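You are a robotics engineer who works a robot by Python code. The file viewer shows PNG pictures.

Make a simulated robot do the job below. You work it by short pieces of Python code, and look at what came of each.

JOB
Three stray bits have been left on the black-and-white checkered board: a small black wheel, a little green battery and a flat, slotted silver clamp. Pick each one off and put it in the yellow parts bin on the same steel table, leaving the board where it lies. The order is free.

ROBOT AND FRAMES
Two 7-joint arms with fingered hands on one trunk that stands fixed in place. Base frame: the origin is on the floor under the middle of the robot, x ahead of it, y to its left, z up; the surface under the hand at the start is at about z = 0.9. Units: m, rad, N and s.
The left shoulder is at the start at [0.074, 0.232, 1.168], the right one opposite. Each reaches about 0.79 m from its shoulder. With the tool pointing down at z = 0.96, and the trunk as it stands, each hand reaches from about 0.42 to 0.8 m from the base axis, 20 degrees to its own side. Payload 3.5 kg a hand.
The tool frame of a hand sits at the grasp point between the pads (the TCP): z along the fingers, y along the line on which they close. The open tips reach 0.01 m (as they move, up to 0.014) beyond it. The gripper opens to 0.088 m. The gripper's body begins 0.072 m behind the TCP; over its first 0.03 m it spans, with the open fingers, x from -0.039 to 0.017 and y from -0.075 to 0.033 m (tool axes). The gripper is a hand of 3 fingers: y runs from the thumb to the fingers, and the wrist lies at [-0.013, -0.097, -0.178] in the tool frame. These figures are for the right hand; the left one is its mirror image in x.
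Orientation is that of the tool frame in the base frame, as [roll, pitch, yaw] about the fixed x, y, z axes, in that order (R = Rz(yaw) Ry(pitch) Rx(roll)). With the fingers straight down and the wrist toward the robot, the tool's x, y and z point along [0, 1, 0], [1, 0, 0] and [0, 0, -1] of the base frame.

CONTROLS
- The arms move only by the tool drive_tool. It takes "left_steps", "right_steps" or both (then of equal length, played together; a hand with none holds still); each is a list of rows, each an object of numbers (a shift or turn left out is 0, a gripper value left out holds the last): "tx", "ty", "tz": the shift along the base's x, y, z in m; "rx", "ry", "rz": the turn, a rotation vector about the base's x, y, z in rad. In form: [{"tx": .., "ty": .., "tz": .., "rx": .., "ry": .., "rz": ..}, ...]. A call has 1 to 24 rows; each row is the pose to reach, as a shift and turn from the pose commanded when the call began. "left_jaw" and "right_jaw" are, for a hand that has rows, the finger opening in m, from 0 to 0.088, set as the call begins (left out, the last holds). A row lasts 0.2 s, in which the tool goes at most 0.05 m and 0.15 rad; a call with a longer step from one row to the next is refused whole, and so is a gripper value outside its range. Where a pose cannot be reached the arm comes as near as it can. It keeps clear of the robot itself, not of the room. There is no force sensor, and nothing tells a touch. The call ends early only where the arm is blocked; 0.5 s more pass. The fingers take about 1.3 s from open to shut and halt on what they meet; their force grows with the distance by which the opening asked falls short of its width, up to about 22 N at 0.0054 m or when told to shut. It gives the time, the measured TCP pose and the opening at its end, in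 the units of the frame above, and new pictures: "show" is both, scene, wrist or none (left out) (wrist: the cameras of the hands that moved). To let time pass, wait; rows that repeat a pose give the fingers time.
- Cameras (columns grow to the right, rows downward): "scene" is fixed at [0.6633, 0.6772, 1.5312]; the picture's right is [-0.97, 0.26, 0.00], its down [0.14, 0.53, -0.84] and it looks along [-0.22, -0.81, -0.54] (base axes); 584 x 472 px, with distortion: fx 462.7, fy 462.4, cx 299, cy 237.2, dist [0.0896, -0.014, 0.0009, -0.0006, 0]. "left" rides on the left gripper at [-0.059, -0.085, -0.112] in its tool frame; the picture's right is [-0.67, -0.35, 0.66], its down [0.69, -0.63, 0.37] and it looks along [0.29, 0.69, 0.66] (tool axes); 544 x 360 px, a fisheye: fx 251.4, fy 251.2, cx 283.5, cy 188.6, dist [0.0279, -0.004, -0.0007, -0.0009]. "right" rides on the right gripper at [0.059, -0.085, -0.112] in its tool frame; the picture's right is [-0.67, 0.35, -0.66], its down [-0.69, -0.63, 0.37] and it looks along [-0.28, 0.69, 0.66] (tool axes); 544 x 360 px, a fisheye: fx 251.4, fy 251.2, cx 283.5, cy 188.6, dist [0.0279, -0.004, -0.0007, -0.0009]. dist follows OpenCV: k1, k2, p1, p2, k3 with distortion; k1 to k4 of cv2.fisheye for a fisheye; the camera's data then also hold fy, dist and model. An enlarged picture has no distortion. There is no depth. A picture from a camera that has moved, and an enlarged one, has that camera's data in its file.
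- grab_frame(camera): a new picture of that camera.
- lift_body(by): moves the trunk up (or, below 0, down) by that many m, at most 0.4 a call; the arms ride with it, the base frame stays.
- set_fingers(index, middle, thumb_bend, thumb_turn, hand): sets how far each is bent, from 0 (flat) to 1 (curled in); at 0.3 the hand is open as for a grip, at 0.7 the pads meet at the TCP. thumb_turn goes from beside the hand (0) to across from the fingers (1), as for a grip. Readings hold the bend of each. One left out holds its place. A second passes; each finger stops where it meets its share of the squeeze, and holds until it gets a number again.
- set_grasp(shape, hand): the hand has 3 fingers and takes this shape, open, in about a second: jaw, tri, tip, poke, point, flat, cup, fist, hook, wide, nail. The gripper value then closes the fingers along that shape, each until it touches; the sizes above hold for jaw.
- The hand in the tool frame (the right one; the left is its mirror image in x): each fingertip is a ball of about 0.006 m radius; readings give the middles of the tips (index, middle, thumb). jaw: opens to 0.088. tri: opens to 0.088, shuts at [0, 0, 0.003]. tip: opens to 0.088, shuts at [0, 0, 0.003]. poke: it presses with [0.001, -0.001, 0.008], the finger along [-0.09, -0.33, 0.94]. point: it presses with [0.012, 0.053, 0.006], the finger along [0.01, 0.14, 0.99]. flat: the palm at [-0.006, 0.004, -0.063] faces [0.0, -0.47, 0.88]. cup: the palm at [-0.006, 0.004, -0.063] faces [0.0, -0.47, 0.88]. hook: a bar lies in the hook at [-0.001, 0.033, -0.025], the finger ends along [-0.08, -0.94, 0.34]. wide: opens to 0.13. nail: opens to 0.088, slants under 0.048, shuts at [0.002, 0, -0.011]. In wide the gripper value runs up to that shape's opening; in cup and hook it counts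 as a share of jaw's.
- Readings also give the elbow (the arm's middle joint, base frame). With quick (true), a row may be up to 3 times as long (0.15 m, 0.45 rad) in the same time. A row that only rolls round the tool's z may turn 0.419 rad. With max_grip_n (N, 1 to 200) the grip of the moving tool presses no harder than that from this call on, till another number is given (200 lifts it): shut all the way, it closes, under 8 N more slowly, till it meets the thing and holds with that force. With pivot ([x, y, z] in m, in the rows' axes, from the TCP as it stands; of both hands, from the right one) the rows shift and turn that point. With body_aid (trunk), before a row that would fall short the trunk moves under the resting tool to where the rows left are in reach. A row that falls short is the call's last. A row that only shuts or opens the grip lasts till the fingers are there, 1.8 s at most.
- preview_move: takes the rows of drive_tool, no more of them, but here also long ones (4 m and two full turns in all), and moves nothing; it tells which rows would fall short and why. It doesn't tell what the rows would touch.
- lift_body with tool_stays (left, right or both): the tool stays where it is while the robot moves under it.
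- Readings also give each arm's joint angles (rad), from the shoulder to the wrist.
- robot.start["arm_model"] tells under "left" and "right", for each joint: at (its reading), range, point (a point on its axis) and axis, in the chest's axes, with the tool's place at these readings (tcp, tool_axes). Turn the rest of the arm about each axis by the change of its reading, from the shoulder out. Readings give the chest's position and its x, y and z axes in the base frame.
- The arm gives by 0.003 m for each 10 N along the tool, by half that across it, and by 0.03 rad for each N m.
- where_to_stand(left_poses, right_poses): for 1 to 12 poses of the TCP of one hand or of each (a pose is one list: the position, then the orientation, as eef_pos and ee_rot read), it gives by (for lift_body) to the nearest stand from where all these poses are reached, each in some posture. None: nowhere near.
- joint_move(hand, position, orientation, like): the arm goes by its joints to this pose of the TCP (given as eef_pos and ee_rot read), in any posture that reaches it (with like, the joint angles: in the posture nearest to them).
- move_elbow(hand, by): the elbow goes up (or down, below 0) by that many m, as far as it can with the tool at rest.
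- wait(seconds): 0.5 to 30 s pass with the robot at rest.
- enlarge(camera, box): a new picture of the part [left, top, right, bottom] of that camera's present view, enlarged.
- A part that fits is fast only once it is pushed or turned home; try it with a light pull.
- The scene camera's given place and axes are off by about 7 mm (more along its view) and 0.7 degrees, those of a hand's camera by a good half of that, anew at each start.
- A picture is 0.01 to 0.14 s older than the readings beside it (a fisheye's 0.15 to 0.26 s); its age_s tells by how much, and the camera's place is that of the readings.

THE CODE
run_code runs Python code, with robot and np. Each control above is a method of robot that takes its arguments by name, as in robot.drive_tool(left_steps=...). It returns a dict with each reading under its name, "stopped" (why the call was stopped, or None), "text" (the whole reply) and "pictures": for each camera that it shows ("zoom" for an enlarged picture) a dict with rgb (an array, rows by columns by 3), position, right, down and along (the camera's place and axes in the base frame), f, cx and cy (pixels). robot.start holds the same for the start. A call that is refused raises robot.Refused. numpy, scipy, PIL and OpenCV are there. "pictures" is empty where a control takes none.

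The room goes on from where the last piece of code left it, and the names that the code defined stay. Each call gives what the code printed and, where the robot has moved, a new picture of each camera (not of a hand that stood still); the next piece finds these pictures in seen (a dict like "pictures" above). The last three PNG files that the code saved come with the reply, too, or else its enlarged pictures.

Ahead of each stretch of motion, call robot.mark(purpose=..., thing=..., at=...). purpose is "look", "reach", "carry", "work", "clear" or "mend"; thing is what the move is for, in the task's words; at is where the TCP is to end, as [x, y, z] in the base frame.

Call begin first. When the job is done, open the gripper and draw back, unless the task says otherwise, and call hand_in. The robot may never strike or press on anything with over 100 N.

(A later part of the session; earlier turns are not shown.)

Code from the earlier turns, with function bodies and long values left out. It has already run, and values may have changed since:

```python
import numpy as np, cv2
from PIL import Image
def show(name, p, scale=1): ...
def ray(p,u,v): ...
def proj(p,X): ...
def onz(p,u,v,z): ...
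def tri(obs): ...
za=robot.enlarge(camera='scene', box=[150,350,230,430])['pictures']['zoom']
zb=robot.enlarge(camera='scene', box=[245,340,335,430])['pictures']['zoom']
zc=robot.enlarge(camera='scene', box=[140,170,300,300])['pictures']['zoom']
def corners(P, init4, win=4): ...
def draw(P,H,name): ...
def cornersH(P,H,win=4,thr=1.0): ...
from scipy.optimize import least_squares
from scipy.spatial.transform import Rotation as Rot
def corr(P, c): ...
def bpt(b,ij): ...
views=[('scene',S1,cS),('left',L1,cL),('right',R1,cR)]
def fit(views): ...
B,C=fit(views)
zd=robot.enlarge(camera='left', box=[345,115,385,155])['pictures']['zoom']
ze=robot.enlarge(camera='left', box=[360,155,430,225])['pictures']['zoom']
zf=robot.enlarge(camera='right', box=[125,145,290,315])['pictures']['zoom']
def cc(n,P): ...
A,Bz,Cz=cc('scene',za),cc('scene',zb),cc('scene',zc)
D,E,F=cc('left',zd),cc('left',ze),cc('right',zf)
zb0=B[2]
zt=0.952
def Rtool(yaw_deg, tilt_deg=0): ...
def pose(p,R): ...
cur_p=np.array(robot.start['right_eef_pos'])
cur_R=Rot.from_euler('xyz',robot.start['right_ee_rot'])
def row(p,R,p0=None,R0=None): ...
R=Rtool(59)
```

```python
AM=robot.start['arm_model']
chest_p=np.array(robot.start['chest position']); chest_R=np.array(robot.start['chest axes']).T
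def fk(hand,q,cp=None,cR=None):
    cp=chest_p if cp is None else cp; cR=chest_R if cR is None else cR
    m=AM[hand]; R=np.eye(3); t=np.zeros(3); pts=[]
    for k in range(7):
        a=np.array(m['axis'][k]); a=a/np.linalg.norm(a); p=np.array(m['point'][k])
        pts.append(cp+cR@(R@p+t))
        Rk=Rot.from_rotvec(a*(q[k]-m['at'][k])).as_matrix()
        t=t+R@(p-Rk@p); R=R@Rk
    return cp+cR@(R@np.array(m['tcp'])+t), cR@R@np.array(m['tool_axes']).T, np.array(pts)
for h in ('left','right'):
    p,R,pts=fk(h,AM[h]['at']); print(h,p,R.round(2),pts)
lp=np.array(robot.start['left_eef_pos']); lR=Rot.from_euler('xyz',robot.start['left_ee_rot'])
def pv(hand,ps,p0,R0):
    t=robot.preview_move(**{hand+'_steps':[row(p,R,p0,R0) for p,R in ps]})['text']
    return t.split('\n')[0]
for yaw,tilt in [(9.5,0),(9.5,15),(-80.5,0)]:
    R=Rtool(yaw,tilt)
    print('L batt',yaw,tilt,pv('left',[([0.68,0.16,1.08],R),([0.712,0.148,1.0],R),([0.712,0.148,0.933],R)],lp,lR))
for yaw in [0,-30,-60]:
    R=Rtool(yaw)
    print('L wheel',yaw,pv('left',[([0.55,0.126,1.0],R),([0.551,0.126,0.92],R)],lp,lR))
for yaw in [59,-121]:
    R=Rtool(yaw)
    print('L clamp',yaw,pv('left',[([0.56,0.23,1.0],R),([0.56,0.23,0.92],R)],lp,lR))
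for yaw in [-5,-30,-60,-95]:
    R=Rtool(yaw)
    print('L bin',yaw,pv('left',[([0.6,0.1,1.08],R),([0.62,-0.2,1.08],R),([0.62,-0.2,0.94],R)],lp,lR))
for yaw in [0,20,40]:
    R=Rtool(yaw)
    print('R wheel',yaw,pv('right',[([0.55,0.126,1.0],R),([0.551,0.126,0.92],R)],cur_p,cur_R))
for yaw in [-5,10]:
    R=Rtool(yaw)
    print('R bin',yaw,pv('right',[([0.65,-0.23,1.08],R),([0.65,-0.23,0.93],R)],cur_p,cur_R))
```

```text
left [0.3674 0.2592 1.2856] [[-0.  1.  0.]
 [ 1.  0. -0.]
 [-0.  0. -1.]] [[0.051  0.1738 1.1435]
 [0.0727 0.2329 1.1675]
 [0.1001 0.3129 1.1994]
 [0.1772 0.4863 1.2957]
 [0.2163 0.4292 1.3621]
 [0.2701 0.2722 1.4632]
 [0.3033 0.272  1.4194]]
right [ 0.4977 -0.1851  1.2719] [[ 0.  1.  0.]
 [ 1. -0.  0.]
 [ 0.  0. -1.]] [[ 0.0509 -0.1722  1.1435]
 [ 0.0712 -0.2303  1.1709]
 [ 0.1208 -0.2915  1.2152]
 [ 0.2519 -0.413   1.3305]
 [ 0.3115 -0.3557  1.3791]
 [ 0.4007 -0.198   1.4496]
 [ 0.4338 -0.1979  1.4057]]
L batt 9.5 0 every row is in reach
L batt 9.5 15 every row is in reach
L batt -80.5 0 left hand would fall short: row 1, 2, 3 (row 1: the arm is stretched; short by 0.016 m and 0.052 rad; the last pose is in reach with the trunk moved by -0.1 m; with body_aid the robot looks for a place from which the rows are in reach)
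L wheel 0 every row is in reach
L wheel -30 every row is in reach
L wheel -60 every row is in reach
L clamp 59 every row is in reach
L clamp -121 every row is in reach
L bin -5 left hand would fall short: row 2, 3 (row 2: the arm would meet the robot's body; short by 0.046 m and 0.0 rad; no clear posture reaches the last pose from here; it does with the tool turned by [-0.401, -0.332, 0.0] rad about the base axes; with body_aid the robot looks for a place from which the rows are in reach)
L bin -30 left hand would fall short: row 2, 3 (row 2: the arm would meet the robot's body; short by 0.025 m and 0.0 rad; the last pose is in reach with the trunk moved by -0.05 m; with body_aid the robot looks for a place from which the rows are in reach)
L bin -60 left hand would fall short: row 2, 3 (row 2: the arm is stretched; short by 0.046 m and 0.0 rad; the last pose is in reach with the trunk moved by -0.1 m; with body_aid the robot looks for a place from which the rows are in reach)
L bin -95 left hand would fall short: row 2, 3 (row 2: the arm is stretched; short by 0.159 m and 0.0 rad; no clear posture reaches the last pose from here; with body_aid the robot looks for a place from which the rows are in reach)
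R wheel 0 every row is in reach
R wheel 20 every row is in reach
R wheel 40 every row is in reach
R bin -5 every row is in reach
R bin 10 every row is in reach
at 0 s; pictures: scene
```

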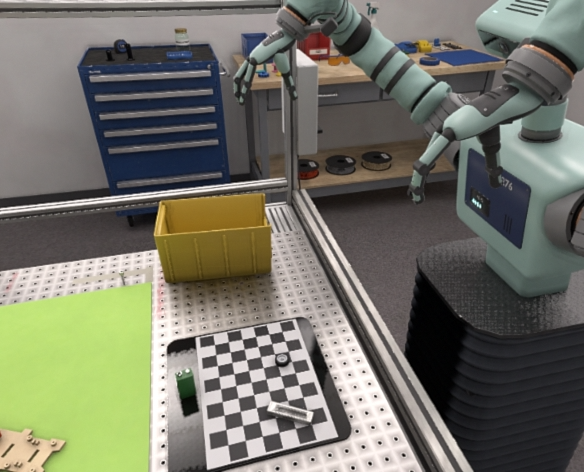

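```python
def Rt(yaw,tilt=0,roll=0):
    # roll>0 swings the fingers toward the left of the heading (about the closing line)
    R0=np.array([[0,1,0],[1,0,0],[0,0,-1]],float).T
    return Rot.from_euler('z',yaw,degrees=True)*Rot.from_euler('y',-tilt,degrees=True)*Rot.from_euler('x',roll,degrees=True)*Rot.from_matrix(R0)
print(Rt(0,0,20).as_matrix()[:,2],Rt(0,20,0).as_matrix()[:,2])
for tilt in (0,10,20,30):
  for roll in (20,30,40):
    R=Rt(9.5,tilt,roll)
    print(tilt,roll,pv('right',[([0.69,0.11,1.0],R),([0.712,0.148,0.935],R)],cur_p,cur_R)[:200])
for mid in ([0.55,0.0,1.05],[0.55,0.126,1.0]):
  for yaw,tilt,roll in [(59,0,0),(50,0,0),(59,10,0),(59,0,-10),(59,0,10)]:
    R=Rt(yaw,tilt,roll)
    print('clamp',yaw,tilt,roll,pv('right',[(mid,Rt(20)),([0.56,0.22,0.97],R),([0.5617,0.23,0.92],R)],cur_p,cur_R)[:220])
```

```text
[ 0.      0.342  -0.9397] [ 0.342   0.     -0.9397]
0 20 right hand would fall short: row 2 (row 2: the arm is stretched; short by 0.074 m and 0.0 rad; the last pose is in reach with the trunk moved by -0.1 m; with body_aid the robot looks for a place from 
0 30 right hand would fall short: row 2 (row 2: joint 7 at its end (1 is at the shoulder); short by 0.059 m and 0.0 rad; the last pose is in reach with the trunk moved by -0.1 m; with body_aid the robot lo
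0 40 right hand would fall short: row 2 (row 2: joint 7 at its end (1 is at the shoulder); short by 0.051 m and 0.0 rad; the last pose is in reach with the trunk moved by -0.2 m; with body_aid the robot lo
10 20 right hand would fall short: row 2 (row 2: the arm is stretched; short by 0.027 m and 0.0 rad; the last pose is in reach with the trunk moved by -0.15 m; with body_aid the robot looks for a place from
10 30 right hand would fall short: row 2 (row 2: the arm is stretched; short by 0.019 m and 0.0 rad; the last pose is in reach with the trunk moved by -0.15 m; with body_aid the robot looks for a place from
10 40 right hand would fall short: row 2 (row 2: joint 7 at its end (1 is at the shoulder); short by 0.021 m and 0.0 rad; the last pose is in reach with the trunk moved by -0.15 m; with body_aid the robot l
20 20 every row is in reach
20 30 every row is in reach
20 40 right hand would fall short: row 2 (row 2: joint 7 at its end (1 is at the shoulder); short by 0.006 m and 0.0 rad; the last pose is in reach with the trunk moved by -0.1 m; with body_aid the robot lo
30 20 right hand would fall short: row 1, 2 (row 1: joint 5 at its end (1 is at the shoulder); short by 0.006 m and 0.017 rad; another posture of the arm reaches the last pose; with body_aid the robot looks
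30 30 right hand would fall short: row 2 (row 2: joint 5 at its end (1 is at the shoulder); short by 0.069 m and 0.0 rad; another posture of the arm reaches the last pose; with body_aid the robot looks for 
30 40 every row is in reach
clamp 59 0 0 right hand would fall short: row 2, 3 (row 2: joint 7 at its end (1 is at the shoulder); short by 0.048 m and 0.14 rad; another posture of the arm reaches the last pose; with body_aid the robot looks for a place from whi
clamp 50 0 0 right hand would fall short: row 2, 3 (row 2: joint 7 at its end (1 is at the shoulder); short by 0.012 m and 0.035 rad; another posture of the arm reaches the last pose; with body_aid the robot looks for a place from wh
clamp 59 10 0 right hand would fall short: row 2, 3 (row 2: joint 7 at its end (1 is at the shoulder); short by 0.009 m and 0.035 rad; another posture of the arm reaches the last pose; with body_aid the robot looks for a place from wh
clamp 59 0 -10 right hand would fall short: row 2, 3 (row 2: joint 7 at its end (1 is at the shoulder); short by 0.025 m and 0.07 rad; another posture of the arm reaches the last pose; with body_aid the robot looks for a place from whi
clamp 59 0 10 right hand would fall short: row 2, 3 (row 2: joint 7 at its end (1 is at the shoulder); short by 0.067 m and 0.192 rad; the last pose is in reach with the trunk moved by -0.15 m; with body_aid the robot looks for a plac
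clamp 59 0 0 right hand would fall short: row 2, 3 (row 2: joint 7 at its end (1 is at the shoulder); short by 0.025 m and 0.175 rad; another posture of the arm reaches the last pose; with body_aid the robot looks for a place from wh
clamp 50 0 0 right hand would fall short: row 2, 3 (row 2: joint 7 at its end (1 is at the shoulder); short by 0.01 m and 0.052 rad; another posture of the arm reaches the last pose; with body_aid the robot looks for a place from whi
clamp 59 10 0 right hand would fall short: row 2, 3 (row 2: joint 7 at its end (1 is at the shoulder); short by 0.004 m and 0.035 rad; another posture of the arm reaches the last pose; with body_aid the robot looks for a place from wh
clamp 59 0 -10 right hand would fall short: row 2, 3 (row 2: joint 7 at its end (1 is at the shoulder); short by 0.012 m and 0.087 rad; another posture of the arm reaches the last pose; with body_aid the robot looks for a place from wh
clamp 59 0 10 right hand would fall short: row 2, 3 (row 2: joint 7 at its end (1 is at the shoulder); short by 0.032 m and 0.227 rad; the last pose is in reach with the trunk moved by -0.15 m; with body_aid the robot looks for a plac
at 0 s; pictures: scene
```

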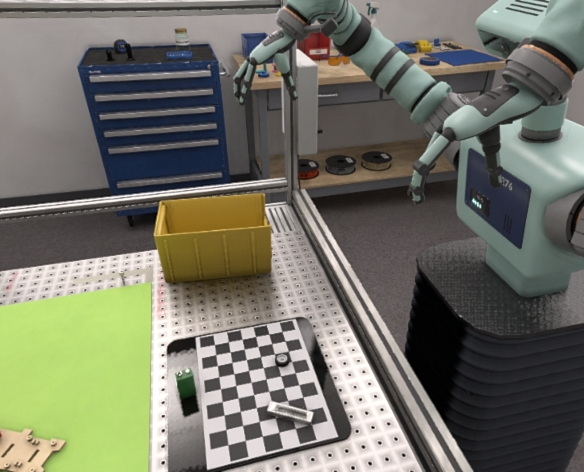

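```python
for (x,y) in [(0.60,-0.205),(0.63,-0.21),(0.66,-0.21)]:
  for yaw,tilt,roll in [(-15,0,-15),(-15,10,-15),(-25,0,-10),(-25,10,-10),(-30,10,0),(-35,10,0),(-35,15,0),(-40,10,0),(-25,15,-15)]:
    R=Rt(yaw,tilt,roll)
    print(x,y,yaw,tilt,roll,pv('left',[([0.55,0.126,0.95],Rt(-20)),([0.6,0.0,1.08],R),([x,y,1.07],R),([x,y,0.925],R)],lp,lR)[:190].replace('left hand would fall short',''))
```

```text
0.6 -0.205 -15 0 -15 every row is in reach
0.6 -0.205 -15 10 -15 every row is in reach
0.6 -0.205 -25 0 -10 every row is in reach
0.6 -0.205 -25 10 -10 every row is in reach
0.6 -0.205 -30 10 0 every row is in reach
0.6 -0.205 -35 10 0 every row is in reach
0.6 -0.205 -35 15 0 every row is in reach
0.6 -0.205 -40 10 0 every row is in reach
0.6 -0.205 -25 15 -15 every row is in reach
0.63 -0.21 -15 0 -15 : row 3, 4 (row 3: the arm would meet the robot's body; short by 0.023 m and 0.0 rad; the last pose is in reach with the trunk moved by -0.05 m; with body_aid the r
0.63 -0.21 -15 10 -15 every row is in reach
0.63 -0.21 -25 0 -10 : row 3, 4 (row 3: the arm is stretched; short by 0.034 m and 0.0 rad; the last pose is in reach with the trunk moved by -0.1 m; with body_aid the robot looks for a
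0.63 -0.21 -25 10 -10 every row is in reach
0.63 -0.21 -30 10 0 every row is in reach
0.63 -0.21 -35 10 0 every row is in reach
0.63 -0.21 -35 15 0 every row is in reach
0.63 -0.21 -40 10 0 every row is in reach
0.63 -0.21 -25 15 -15 every row is in reach
0.66 -0.21 -15 0 -15 : row 3, 4 (row 3: the arm is stretched; short by 0.054 m and 0.0 rad; no clear posture reaches the last pose from here; with body_aid the robot looks for a place f
0.66 -0.21 -15 10 -15 : row 3, 4 (row 3: the arm is stretched; short by 0.014 m and 0.0 rad; the last pose is in reach with the trunk moved by -0.05 m; with body_aid the robot looks for 
0.66 -0.21 -25 0 -10 : row 3, 4 (row 3: the arm is stretched; short by 0.065 m and 0.0 rad; no clear posture reaches the last pose from here; with body_aid the robot looks for a place f
0.66 -0.21 -25 10 -10 : row 3, 4 (row 3: the arm would meet the robot's body; short by 0.022 m and 0.0 rad; the last pose is in reach with the trunk moved by -0.05 m; with body_aid the r
0.66 -0.21 -30 10 0 : row 3, 4 (row 3: the arm is stretched; short by 0.03 m and 0.0 rad; the last pose is in reach with the trunk moved by -0.1 m; with body_aid the robot looks for a 
0.66 -0.21 -35 10 0 : row 3, 4 (row 3: the arm is stretched; short by 0.03 m and 0.0 rad; the last pose is in reach with the trunk moved by -0.1 m; with body_aid the robot looks for a 
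0.66 -0.21 -35 15 0 : row 3, 4 (row 3: the arm is stretched; short by 0.01 m and 0.0 rad; the last pose is in reach with the trunk moved by -0.05 m; with body_aid the robot looks for a
0.66 -0.21 -40 10 0 : row 3, 4 (row 3: the arm is stretched; short by 0.03 m and 0.0 rad; the last pose is in reach with the trunk moved by -0.1 m; with body_aid the robot looks for a 
0.66 -0.21 -25 15 -15 : row 4 (row 4: the arm is stretched; short by 0.022 m and 0.0 rad; the last pose is in reach with the trunk moved by -0.15 m; with body_aid the robot looks for a p
at 0 s; pictures: scene
```

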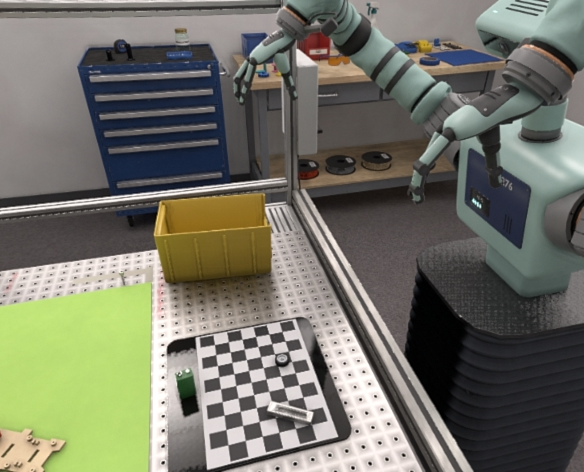

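```python
h1=robot.enlarge(camera='scene', box=[215,0,375,130])['pictures']['zoom']
h2=robot.enlarge(camera='scene', box=[390,0,584,215])['pictures']['zoom']
def mark_pts(P,pts,name):
    im=P['rgb'].copy()
    for X in pts:
        u,v=proj(P,X); cv2.circle(im,(int(round(u)),int(round(v))),3,(255,0,0),-1)
    Image.fromarray(im).save(name)
def tips(r,hand):
    p=np.array(r[hand+'_eef_pos']);R=Rot.from_euler('xyz',r[hand+'_ee_rot'])
    return p+R.apply(np.array(r[hand+'_fingertips']))
mark_pts(cc('scene',h1),list(tips(robot.start,'right'))+[robot.start['pictures']['right']['position'],cur_p+cur_R.apply([-0.013,-0.097,-0.178])],'a.png')
mark_pts(cc('scene',h2),list(tips(robot.start,'left'))+[robot.start['pictures']['left']['position'],lp+lR.apply([0.013,-0.097,-0.178])],'b.png')
```

```text
at 0 s; pictures: a.png, b.png
```

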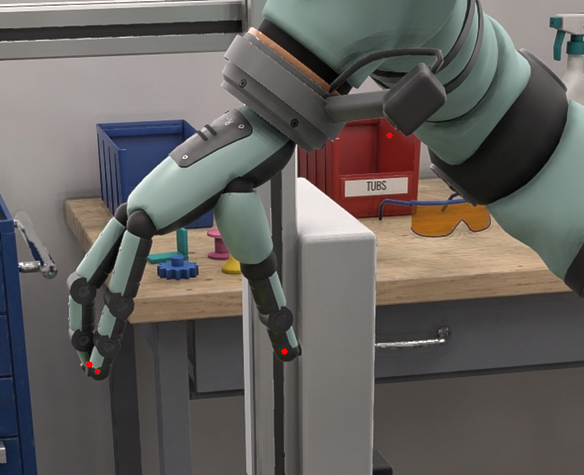

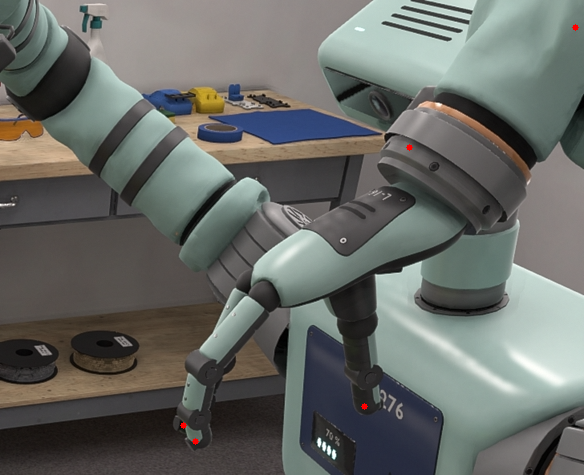

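```python
def ik_family(hand,p,R,q0,n=40,seed=0):
    rng=np.random.default_rng(seed); lo,hi=np.array(AM[hand]['range']).T; out=[]
    Rm=R.as_matrix(); off=np.array(robot.start[hand+'_eef_pos'])-fk(hand,AM[hand]['at'])[0]
    for k in range(n):
        qi=np.clip(np.array(q0)+rng.normal(0,0.8,7),lo+.01,hi-.01)
        def res(q):
            a,b,_=fk(hand,q); return np.r_[a+off-p,0.2*Rot.from_matrix(b@Rm.T).as_rotvec()]
        s=least_squares(res,qi,bounds=(lo,hi),max_nfev=60)
        if s.cost<1e-8: out.append(s.x)
    return out
def rep(hand,p,R,n=30):
    F_=ik_family(hand,np.array(p),R,AM[hand]['at'],n)
    F_=sorted(F_,key=lambda q:fk(hand,q)[2][3][2])
    print(hand,p,len(F_))
    for q in F_[::max(1,len(F_)//6)]: print('   ',q.round(2),fk(hand,q)[2][3].round(3))
rep('right',[0.5617,0.23,0.92],Rt(59))
rep('right',[0.712,0.148,0.935],Rt(9.5,20,20))
rep('left',[0.61,-0.215,0.92],Rt(-25,5,0))
rep('left',[0.5617,0.23,0.92],Rt(59))
print('front wall',[onz(F,u,v,z) for (u,v) in [(105,308),(268,448)] for z in (0.96,0.98)], tri([(Cz,455,171),(F,268,448)]))
Sc=cc('scene',robot.start['pictures']['scene'])
print('post',onz(Sc,293,203,0.9),'rail',[onz(Sc,u,v,0.95) for u,v in [(300,192),(470,470)]])
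```

```text
right [0.5617, 0.23, 0.92] 1
    [ 1.66 -0.17 -0.98  0.46  1.55 -1.07  0.15] [ 0.324 -0.07   1.116]
right [0.712, 0.148, 0.935] 11
    [ 1.61 -0.02 -1.24  0.4  -2.35  0.5  -2.3 ] [ 0.345 -0.113  1.104]
    [ 1.62 -0.01 -1.3   0.4  -2.3   0.49 -2.28] [ 0.346 -0.113  1.106]
    [ 1.63 -0.01 -1.39  0.4  -2.23  0.47 -2.25] [ 0.346 -0.113  1.109]
    [ 1.66 -0.01 -1.52  0.4  -2.12  0.44 -2.21] [ 0.346 -0.112  1.113]
    [ 1.68 -0.01 -1.6   0.4  -2.05  0.42 -2.18] [ 0.347 -0.111  1.116]
    [ 1.7  -0.01 -1.71  0.4  -1.95  0.39 -2.15] [ 0.347 -0.11   1.12 ]
    [ 1.73 -0.02 -1.85  0.4  -1.81  0.36 -2.12] [ 0.346 -0.108  1.124]
    [ 1.74 -0.02 -1.88  0.4  -1.77  0.35 -2.12] [ 0.346 -0.107  1.125]
    [ 1.74 -0.02 -1.9   0.4  -1.75  0.34 -2.11] [ 0.346 -0.106  1.126]
    [ 1.76 -0.02 -1.97  0.4  -1.68  0.33 -2.11] [ 0.345 -0.105  1.127]
    [ 1.77 -0.03 -2.04  0.4  -1.6   0.31 -2.1 ] [ 0.345 -0.104  1.129]
left [0.61, -0.215, 0.92] 9
    [ 1.71 -0.26 -1.06  0.31  1.15 -0.99  0.87] [0.307 0.046 1.121]
    [ 1.72 -0.26 -1.1   0.31  1.19 -0.99  0.88] [0.307 0.047 1.122]
    [ 1.73 -0.25 -1.17  0.31  1.24 -0.98  0.88] [0.308 0.047 1.123]
    [ 1.73 -0.25 -1.18  0.31  1.26 -0.97  0.89] [0.308 0.047 1.123]
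    [ 1.76 -0.25 -1.33  0.31  1.4  -0.94  0.9 ] [0.308 0.047 1.126]
    [ 1.79 -0.35 -1.26  0.08  1.44 -0.9   0.72] [0.286 0.021 1.127]
    [ 1.79 -0.24 -1.52  0.31  1.58 -0.91  0.9 ] [0.308 0.046 1.13 ]
    [ 1.81 -0.24 -1.59  0.31  1.66 -0.89  0.9 ] [0.308 0.046 1.131]
    [ 1.82 -0.24 -1.68  0.31  1.74 -0.87  0.9 ] [0.308 0.045 1.133]
left [0.5617, 0.23, 0.92] 16
    [ 1.06  0.68 -0.71  1.67  1.74 -2.85  3.  ] [0.315 0.365 1.027]
    [ 1.13  0.76 -0.84  1.67  1.72 -2.68  2.95] [0.32  0.376 1.052]
    [ 1.28  0.85 -1.07  1.68  1.72 -2.42  2.9 ] [0.328 0.387 1.097]
    [ 1.35  0.89 -1.19  1.68  1.72 -2.31  2.88] [0.331 0.389 1.118]
    [ 1.4   0.9  -1.25  1.68  1.73 -2.25  2.87] [0.333 0.389 1.129]
    [ 1.54  0.93 -1.45  1.68  1.74 -2.08  2.84] [0.337 0.384 1.163]
    [ 1.69  0.93 -1.66  1.68  1.75 -1.91  2.81] [0.34  0.374 1.197]
    [ 1.85  0.9  -1.89  1.68  1.78 -1.72  2.77] [0.341 0.357 1.232]
front wall [array([ 0.5181, -0.1445,  0.96  ]), array([ 0.5131, -0.1437,  0.98  ]), array([ 0.5078, -0.2681,  0.96  ]), array([ 0.5033, -0.2615,  0.98  ])] (array([ 0.5042, -0.2641,  0.9702]), [0.0013913852007103875, 0.001391385200710394])
post [ 0.3936 -0.437   0.9   ] rail [array([ 0.382 , -0.4032,  0.95  ]), array([0.366 , 0.3927, 0.95  ])]
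at 0 s; pictures: none, as the robot has not moved
```

```python
from scipy.spatial.transform import Slerp
from scipy.interpolate import PchipInterpolator
last=robot.start
def now(hand): return np.array(last[hand+'_eef_pos']),Rot.from_euler('xyz',last[hand+'_ee_rot'])
def path(hand,wps,vmax=0.044,wmax=0.12,n=None,start=None):
    p0,R0=now(hand) if start is None else start
    P=np.array([p0]+[w[0] for w in wps],float); V=np.array([np.zeros(3)]+[(w[1]*R0.inv()).as_rotvec() for w in wps])
    d=np.maximum(np.linalg.norm(np.diff(P,axis=0),axis=1)/vmax,np.linalg.norm(np.diff(V,axis=0),axis=1)/wmax)
    s=np.r_[0,np.cumsum(d)]; f=PchipInterpolator(s,np.c_[P,V])
    ss=np.linspace(0,s[-1],400); Q=f(ss)
    dd=np.maximum(np.linalg.norm(np.diff(Q[:,:3],axis=0),axis=1)/vmax,np.linalg.norm(np.diff(Q[:,3:],axis=0),axis=1)/wmax)
    a=np.r_[0,np.cumsum(dd)]
    N=n or max(2,int(np.ceil(a[-1]+1)))
    w=np.ones(N); w[0]=0.55; w[-1]=0.45
    if N<=2: w=np.ones(N)
    u=np.cumsum(w)/w.sum()*a[-1]; Q=f(np.interp(u,a,ss))
    return [dict(zip(['tx','ty','tz','rx','ry','rz'],map(float,np.r_[q[:3]-p0,q[3:]]))) for q in Q]
def go(hand,rows,jaw=None,show='both',**kw):
    global last
    a={hand+'_steps':rows}
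    if jaw is not None: a[hand+'_jaw']=jaw
    if show: a['show']=show
    r=robot.drive_tool(**a,**kw); last=r
    print('t',r['t'],'stopped',r['stopped'],'pos',r[hand+'_eef_pos'],'rot',r[hand+'_ee_rot'],'open',r[hand+'_opening'],'elbow',r[hand+'_elbow'],'q',r[hand+'_joint angles'])
    print('tips tool',r[hand+'_fingertips'],'\ntips base',tips(r,hand))
    return r
def pre(hand,rows): 
    t=robot.preview_move(**{hand+'_steps':rows})['text'].split('\n')[0]; print(len(rows),t); return t.startswith('every')
WH=np.array([0.5513,0.1258]); Rw=Rt(20)
rows=path('right',[([0.535,0.04,1.10],Rt(14)),([WH[0],WH[1],0.965],Rw)])
if pre('right',rows):
    robot.mark(purpose='reach',thing='small black wheel',at=[0.551,0.126,0.905])
    last=robot.set_grasp(shape='nail',hand='right'); print(last['text'])
    r1=go('right',rows,jaw=0.036)
    print(r1['text'])
```

```text
12 every row is in reach
t: 0.9
left_eef_pos: [0.3724, 0.2586, 1.2843]
left_ee_rot: [-3.139, 0.003, 1.57]
left_opening: 0.0875
left_shape: jaw
left_bend: [0.3, 0.3, 0.3, 0.97]
left_fingertips: [[-0.0048, 0.0494, 0.0011], [0.0089, 0.0495, 0.0034], [0.0005, -0.0498, 0.0009]]
left_joint angles: [1.995, 1.592, -0.81, 2.033, 2.655, -2.297, 1.827]
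left_elbow: [0.1764, 0.4858, 1.2966]
right_eef_pos: [0.5019, -0.1857, 1.2688]
right_ee_rot: [-3.138, 0.0, 1.571]
right_opening: 0.0879
right_shape: nail
right_bend: [0.31, 0.9, 0.33, 0.97]
right_fingertips: [[0.0007, 0.0483, 0.0024], [-0.007, -0.0029, -0.0346], [-0.0001, -0.05, 0.0014]]
right_joint angles: [2.185, 1.25, -1.272, 1.691, -2.133, 1.927, -2.819]
right_elbow: [0.2572, -0.4151, 1.3316]
trunk travel left (down, up): [-0.225, 0.23]
chest position: [0.0144, 0.0012, 1.1479]
chest axes: [[0.9898, 0.0, -0.1424], [0.0, 1.0, -0.0003], [0.1424, 0.0003, 0.9898]]
t 4.4 stopped None pos [0.5521, 0.1249, 0.965] rot [3.14, 0.001, 1.921] open 0.0357 elbow [0.3733, -0.1922, 1.1718] q [1.766, 0.321, -1.396, 1.33, -2.473, 1.365, -2.356]
tips tool [[0.0012, 0.0239, -0.0112], [-0.008, -0.0031, -0.039], [0.0014, -0.0238, -0.0125]] 
tips base [[0.5741 0.1342 0.9762]
 [0.5519 0.1163 1.004 ]
 [0.5292 0.1181 0.9775]]
t: 4.4
left_eef_pos: [0.3728, 0.26, 1.2829]
left_ee_rot: [-3.139, 0.005, 1.57]
left_opening: 0.0875
left_shape: jaw
left_bend: [0.3, 0.3, 0.3, 0.97]
left_fingertips: [[-0.0048, 0.0494, 0.0011], [0.0089, 0.0495, 0.0034], [0.0005, -0.0498, 0.0009]]
left_joint angles: [2.009, 1.592, -0.82, 2.032, 2.658, -2.297, 1.827]
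left_elbow: [0.1764, 0.4858, 1.2966]
right_eef_pos: [0.5521, 0.1249, 0.965]
right_ee_rot: [3.14, 0.001, 1.921]
right_opening: 0.0357
right_shape: nail
right_bend: [0.63, 0.93, 0.42, 1.0]
right_fingertips: [[0.0012, 0.0239, -0.0112], [-0.008, -0.0031, -0.039], [0.0014, -0.0238, -0.0125]]
right_joint angles: [1.766, 0.321, -1.396, 1.33, -2.473, 1.365, -2.356]
right_elbow: [0.3733, -0.1922, 1.1718]
right joints allow a turn about the tool's z of: [1.047, -0.524]
trunk travel left (down, up): [-0.225, 0.23]
chest position: [0.0162, 0.0019, 1.1472]
chest axes: [[0.9895, -0.0002, -0.1442], [0.0, 1.0, -0.0015], [0.1442, 0.0015, 0.9895]]
at 4 s; pictures: scene, right
```

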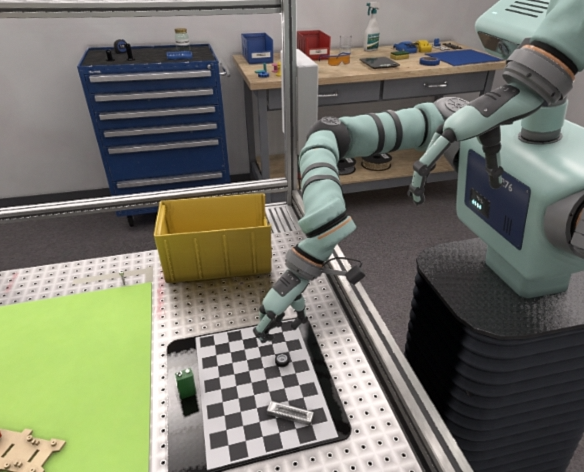

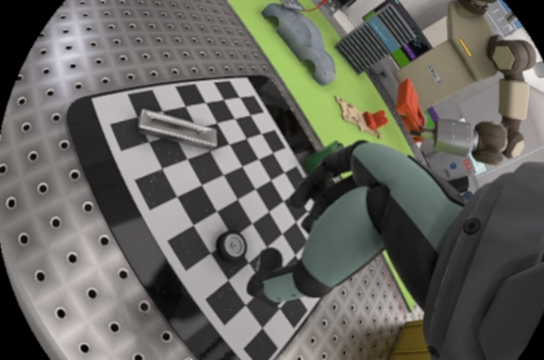

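```python
def board_obs(n,P,win=5):
    Q=cc(n,P); ij=np.float32([[i,j] for j in range(1,10) for i in range(1,7)])
    uv=np.float32([proj(Q,p) for p in bpt(B,ij)])
    h,w=P['rgb'].shape[:2]; ok=(uv[:,0]>12)&(uv[:,0]<w-12)&(uv[:,1]>12)&(uv[:,1]<h-12); ij,uv=ij[ok],uv[ok]
    g=cv2.cvtColor(P['rgb'],cv2.COLOR_RGB2GRAY)
    r=cv2.cornerSubPix(g,uv.reshape(-1,1,2).copy(),(win,win),(-1,-1),(3,50,0.001)).reshape(-1,2)
    mv=np.linalg.norm(r-uv,axis=1)>1e-3; ij,r,uv=ij[mv],r[mv],uv[mv]
    H,m=cv2.findHomography(ij,r,cv2.RANSAC,0.7); m=m.ravel()>0
    print(n,'corners',m.sum(),'mean shift',(r-uv)[m].mean(0))
    return ij[m],r[m],H
R2=robot.enlarge(camera='right', box=[130,100,340,310])['pictures']['zoom']
c2=board_obs('right',R2,8)
views.append(('right',R2,c2)); B,C=fit(views)
S2=robot.enlarge(camera='scene', box=[240,295,330,375])['pictures']['zoom']
T=tips(last,'right')
mark_pts(cc('right',R2),list(T[[0,2]])+list(bpt(B,c2[0])),'a.png'); mark_pts(cc('scene',S2),T[[0,2]],'b.png')
print('wheel',tri([(cc('scene',zb),249,98),(cc('left',ze),409.5,127)]))
```

```text
right corners 24 mean shift [ 6.3596 -1.7096]
cost 23.952032151754675 370
board [ 0.681   0.0328  0.9104 -0.0041  0.0248] [0.0017 0.0016 0.0019 0.0018 0.    ]
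scene [ 0.0013  0.0017  0.0064 -0.0003 -0.005   0.0004]
left [-0.0027  0.0024  0.0067  0.0054  0.0021  0.0031]
right [-0.0016 -0.0008 -0.0094 -0.0078  0.004   0.0011]
wheel (array([0.5488, 0.1281, 0.9192]), [7.864713715838092e-05, 7.86471371585195e-05])
at 4 s; pictures: a.png, b.png
```

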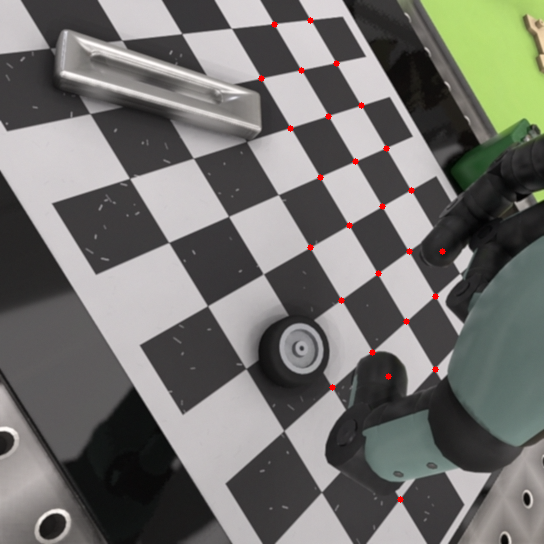

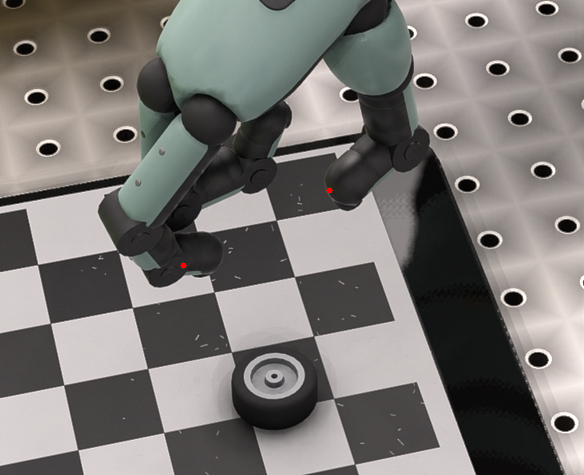

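```python
R3=robot.enlarge(camera='right', box=[235,180,335,280])['pictures']['zoom']
S3=robot.enlarge(camera='scene', box=[250,305,310,355])['pictures']['zoom']
def circ(P,pts,name,rad=0.006,gam=0.6):
    im=(255*(P['rgb']/255.)**gam).astype(np.uint8); im=cv2.resize(im,None,fx=2,fy=2,interpolation=cv2.INTER_CUBIC)
    for X in pts:
        u,v=proj(P,X); d=(X-P['position'])@P['along']
        cv2.circle(im,(int(round(2*u+.5)),int(round(2*v+.5))),int(2*rad*P['f']/d),(255,0,0),1)
    Image.fromarray(im).save(name)
circ(cc('right',R3),T[[0,2]],'a.png'); circ(cc('scene',S3),T[[0,2]],'b.png')
print(R3['f'],S3['f'])
```

```text
1295.8 4434.4
at 4 s; pictures: a.png, b.png
```

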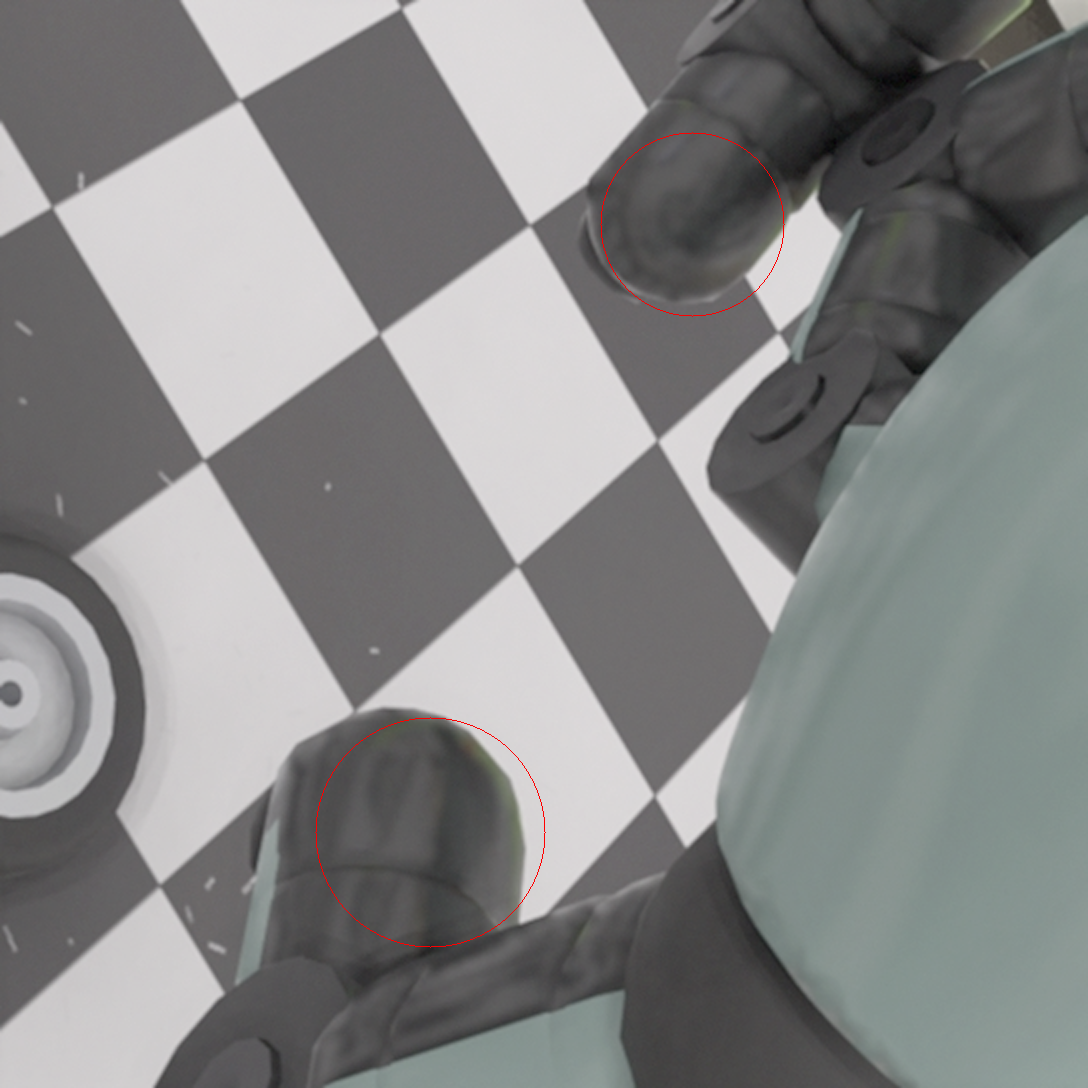

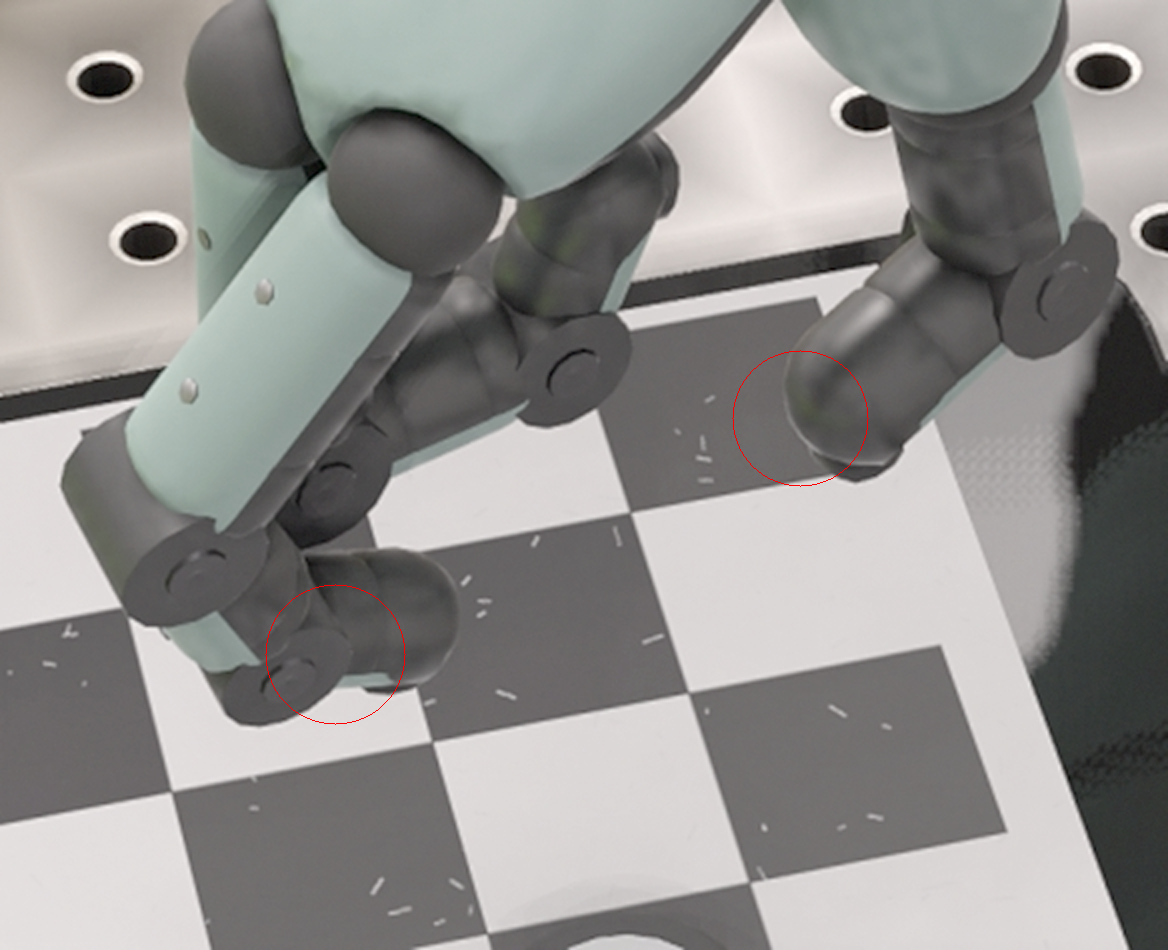

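```python
anch=[('scene',S3,T[0],(391/2,617/2)),('scene',S3,T[2],(854/2,390/2)),('right',R3,T[0],(677/2,207/2)),('right',R3,T[2],(403/2,826/2))]
def fit2(views,anch):
    cams=['scene','left','right']; nv=len(views)
    def res(x):
        r=[]
        for m,(n,P,c) in enumerate(views):
            k=cams.index(n); e=x[23+6*m:29+6*m]
            Q=corr(corr(P,x[5+6*k:11+6*k]),e)
            r+=list((np.array([proj(Q,p) for p in bpt(x[:5],c[0])])-c[1]).ravel()/0.3)
            s=0.01 if n=='scene' else 1
            r+=list(e[:3]/(0.0006*s))+list(e[3:]/(0.002*s))
        for n,P,X,uv in anch:
            k=cams.index(n); Q=corr(P,x[5+6*k:11+6*k]); d=(X-Q['position'])@Q['along']
            r+=list((proj(Q,X)-uv)*d/P['f']/(0.001 if n=='scene' else 0.0006))
        for k in range(3):
            sc=1 if k==0 else 0.55
            r+=list(x[5+6*k:8+6*k]/(np.array([.004,.004,.008])*sc))+list(x[8+6*k:11+6*k]/(0.008*sc))
        return np.array(r)
    s=least_squares(res,np.r_[B,np.concatenate([C[n] for n in cams]),np.zeros(6*nv)],x_scale=0.01)
    cov=np.linalg.inv(s.jac.T@s.jac)
    print('cost',s.cost,len(s.fun)); print('board',s.x[:5],np.sqrt(np.diag(cov))[:5])
    print('anch res',s.fun[-18-2*len(anch):-18].round(1))
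    Cn={n:s.x[5+6*k:11+6*k] for k,n in enumerate(cams)}
    for n in Cn: print(n,Cn[n])
    return s.x[:5],Cn,s.x[23:].reshape(-1,6)
B,C,EV=fit2(views,anch)
def things():
    Bz=cc('scene',zb);A=cc('scene',za);E=corr(cc('left',ze),EV[1]);D=corr(cc('left',zd),EV[1])
    w=tri([(Bz,249,98),(E,409.5,127)])[0]
    cl=np.array([tri([(Bz,*a),(E,*b)])[0] for a,b in [((190,324),(131,237)),((170,372),(78,250)),((419,381),(163,432)),((402,434),(101,442))]])
    bt=np.array([onz(A,u,v,B[2]+0.0448) for u,v in [(197,136),(294,107),(308,150),(211,181)]])
    d=cl[2:].mean(0)-cl[:2].mean(0); e=bt[[0,3]].mean(0)-bt[[1,2]].mean(0)
    print('wheel',w,'clamp',cl.mean(0),np.degrees(np.arctan2(-d[1],-d[0])),'batt',bt.mean(0),np.degrees(np.arctan2(e[1],e[0])))
    return w,cl.mean(0),bt.mean(0)
Wp,Cp,Bp=things()
print(tri([(cc('scene',zb),249,98),(corr(cc('right',R2),EV[3]),301,348)]))
```

```text
cost 22.920949866432807 402
board [ 0.6862  0.0306  0.9056 -0.0004  0.0249] [0.0007 0.0007 0.0009 0.0023 0.    ]
anch res [-0.3  0.7 -0.2  0.   0.2 -0.2 -0.2  0.6]
scene [-0.001   0.0042  0.0068 -0.0003 -0.0083 -0.0015]
left [-0.0008  0.0006  0.0102  0.0038  0.0022 -0.0003]
right [-0.0003  0.001  -0.0039 -0.0054  0.003  -0.0011]
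wheel [0.5531 0.1258 0.9145] clamp [0.5638 0.2299 0.9135] -31.089881899351855 batt [0.7137 0.1486 0.9504] 8.359511104886474
(array([0.5532, 0.1259, 0.9147]), [0.00015244817400572786, 0.00015244817400563942])
at 4 s; pictures: none, as the robot has not moved
```

```python
p,R=now('right'); tm=tips(last,'right')[[0,2]].mean(0)
tgt=p+np.array([Wp[0],Wp[1],B[2]+0.005])-tm; print(tgt)
rows=[row(tgt+[0,0,dz],Rw,p,R) for dz in (0.046,0.024,0.010,0.003,0)]
r=go('right',rows)
S4=robot.enlarge(camera='scene', box=[250,325,320,385])['pictures']['zoom']
R4=robot.enlarge(camera='right', box=[225,180,335,290])['pictures']['zoom']
```

```text
[0.5535 0.1246 0.8988]
t 5.7 stopped None pos [0.5536, 0.1254, 0.9012] rot [-3.142, 0.003, 1.921] open 0.0357 elbow [0.3727, -0.1888, 1.131] q [1.644, 0.264, -1.433, 1.283, -2.574, 1.29, -2.299]
tips tool [[0.0012, 0.0239, -0.0112], [-0.008, -0.0031, -0.039], [0.0014, -0.0238, -0.0125]] 
tips base [[0.5756 0.1348 0.9124]
 [0.5534 0.1169 0.9402]
 [0.5307 0.1186 0.9137]]
at 6 s; pictures: scene, right, 101_zoom.png, 102_zoom.png
```

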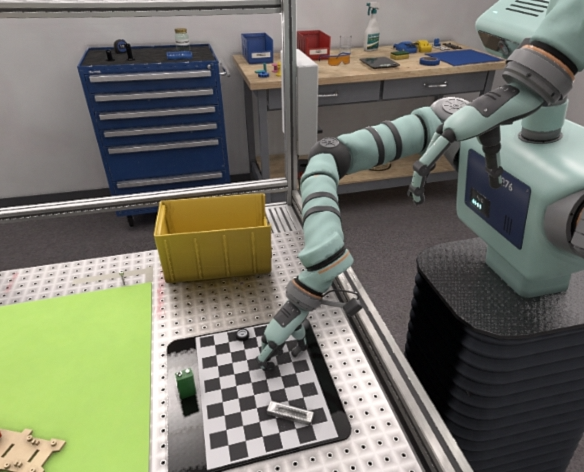

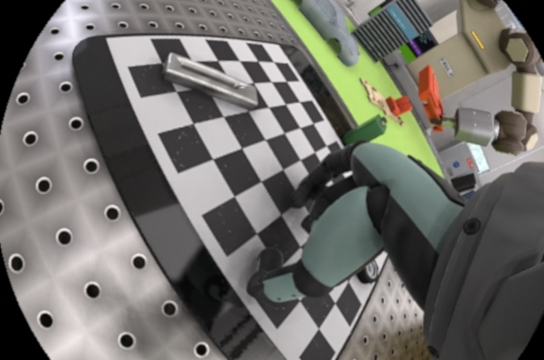

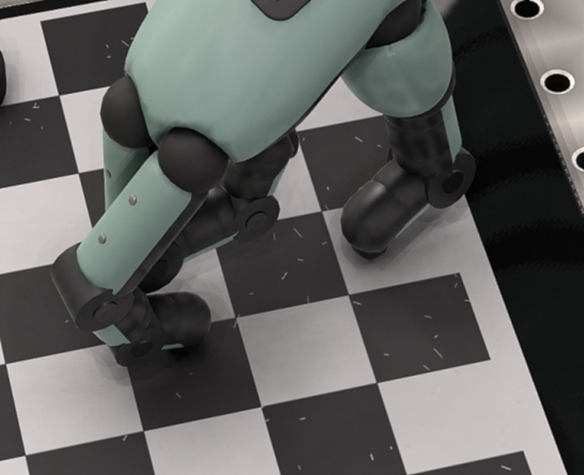

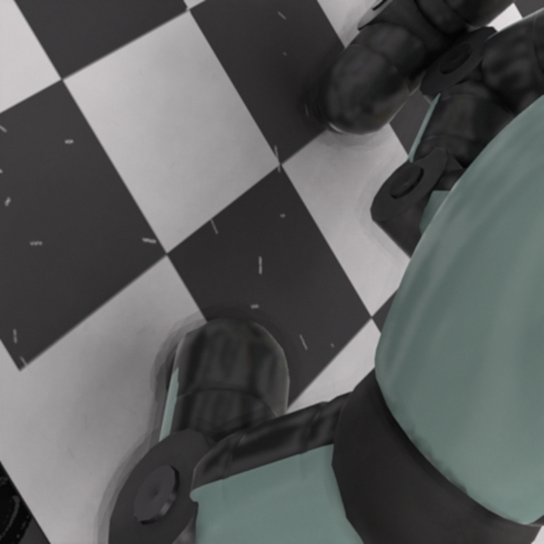

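```python
r1p,r1R=np.array(r1['right_eef_pos']),Rot.from_euler('xyz',r1['right_ee_rot'])
for a,b in [((573,372),(790,405)),((332,487),(900,130)),((285,680),(728,10))]:
    X,e=tri([(cc('scene',S3),a[0]/2,a[1]/2),(cc('right',R3),b[0]/2,b[1]/2)]); print(r1R.inv().apply(X-r1p),e)
S5=robot.enlarge(camera='scene', box=[205,300,295,375])['pictures']['zoom']
R5=robot.enlarge(camera='right', box=[335,235,415,315])['pictures']['zoom']
S6=robot.enlarge(camera='scene', box=[150,300,370,472])['pictures']['zoom']
c6=board_obs('scene',S6,5)
print(r['text'])
```

```text
[-0.0015  0.0028 -0.0267] [0.00016542145046600834, 0.00016542145046604135]
[-0.0021  0.0266 -0.026 ] [7.042732721097702e-05, 7.042732721101148e-05]
[ 0.0057  0.0363 -0.0151] [0.00041308204537955466, 0.00041308204537971734]
scene corners 44 mean shift [0.0063 0.0058]
t: 5.7
left_eef_pos: [0.373, 0.2601, 1.2828]
left_ee_rot: [-3.139, 0.005, 1.57]
left_opening: 0.0875
left_shape: jaw
left_bend: [0.3, 0.3, 0.3, 0.97]
left_fingertips: [[-0.0048, 0.0494, 0.0011], [0.0089, 0.0495, 0.0034], [0.0005, -0.0498, 0.0009]]
left_joint angles: [2.004, 1.593, -0.819, 2.035, 2.655, -2.293, 1.824]
left_elbow: [0.1764, 0.4858, 1.2966]
right_eef_pos: [0.5536, 0.1254, 0.9012]
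right_ee_rot: [-3.142, 0.003, 1.921]
right_opening: 0.0357
right_shape: nail
right_bend: [0.63, 0.93, 0.42, 1.0]
right_fingertips: [[0.0012, 0.0239, -0.0112], [-0.008, -0.0031, -0.039], [0.0014, -0.0238, -0.0125]]
right_joint angles: [1.644, 0.264, -1.433, 1.283, -2.574, 1.29, -2.299]
right_elbow: [0.3727, -0.1888, 1.131]
right joints allow a turn about the tool's z of: [1.047, -0.524]
trunk travel left (down, up): [-0.225, 0.23]
chest position: [0.0161, 0.0018, 1.1468]
chest axes: [[0.9897, -0.0002, -0.1433], [0.0, 1.0, -0.0015], [0.1433, 0.0015, 0.9897]]
at 6 s; pictures: 104_zoom.png, 105_zoom.png, 106_zoom.png
```

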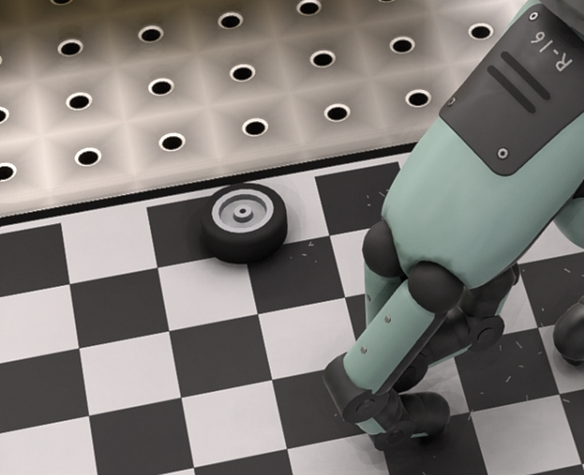

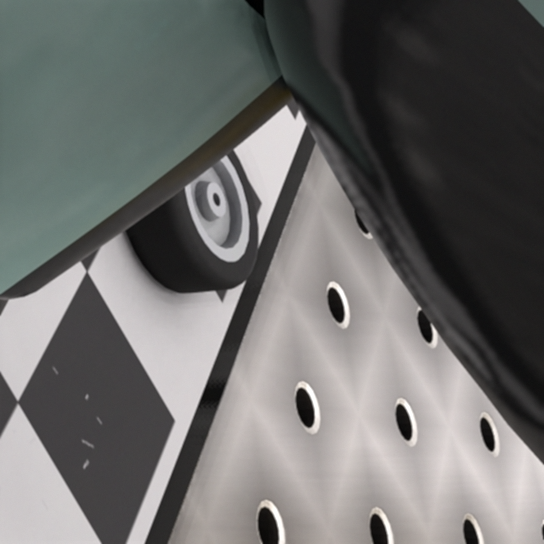

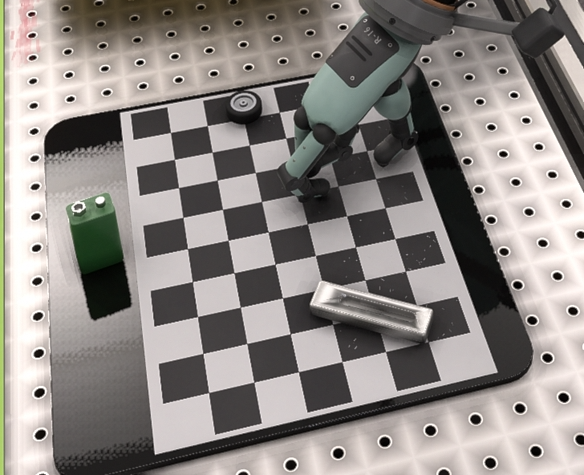

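```python
W2,e=tri([(cc('scene',S5),242,210.5),(cc('right',R5),216,199.5)]); print(W2,e,onz(cc('scene',S5),242,210.5,Wp[2]))
W2=onz(cc('scene',S5),242,210.5,Wp[2])
Rw=Rt(10); p,R=now('right')
robot.mark(purpose='mend',thing='small black wheel',at=[float(W2[0]),float(W2[1]),0.918])
rows=path('right',[(p+[0,0,0.025],R),([0.585,0.082,0.96],Rt(15)),([W2[0],W2[1],0.965],Rw)],vmax=0.03)
if pre('right',rows):
    go('right',rows,show=None)
    last=robot.set_grasp(shape='jaw',hand='right')
    p,R=now('right')
    rows=[row([W2[0],W2[1],z],Rw,p,R) for z in (0.958,0.949,0.942,0.938)]
    r=go('right',rows,jaw=0.046)
    S7=robot.enlarge(camera='scene', box=[205,285,285,355])['pictures']['zoom']
    R7=robot.enlarge(camera='right', box=[195,175,335,315])['pictures']['zoom']
```

```text
[0.6101 0.0489 0.9128] [0.0014088552971992412, 0.0014088552971993605] [0.6102 0.0486 0.9145]
6 every row is in reach
t 7.3 stopped None pos [0.6072, 0.0501, 0.965] rot [-3.139, -0.004, 1.744] open 0.0357 elbow [0.3784, -0.2324, 1.1732] q [1.728, 0.445, -1.408, 1.283, -2.457, 1.358, -2.353]
tips tool [[0.0012, 0.0239, -0.0112], [-0.008, -0.0031, -0.039], [0.0014, -0.0238, -0.0125]] 
tips base [[0.6306 0.0554 0.9761]
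 [0.6057 0.0415 1.004 ]
 [0.5836 0.0473 0.9776]]
t 9.5 stopped None pos [0.6118, 0.048, 0.9364] rot [-3.139, -0.003, 1.746] open 0.0447 elbow [0.3762, -0.232, 1.1526] q [1.669, 0.417, -1.401, 1.246, -2.503, 1.325, -2.351]
tips tool [[0.0061, 0.03, 0.0052], [-0.0089, 0.0292, 0.0031], [0.0006, -0.027, 0.0024]] 
tips base [[0.6403 0.0592 0.9311]
 [0.6421 0.0443 0.9332]
 [0.5851 0.0439 0.9341]]
at 10 s; pictures: scene, right, 111_zoom.png, 112_zoom.png
```

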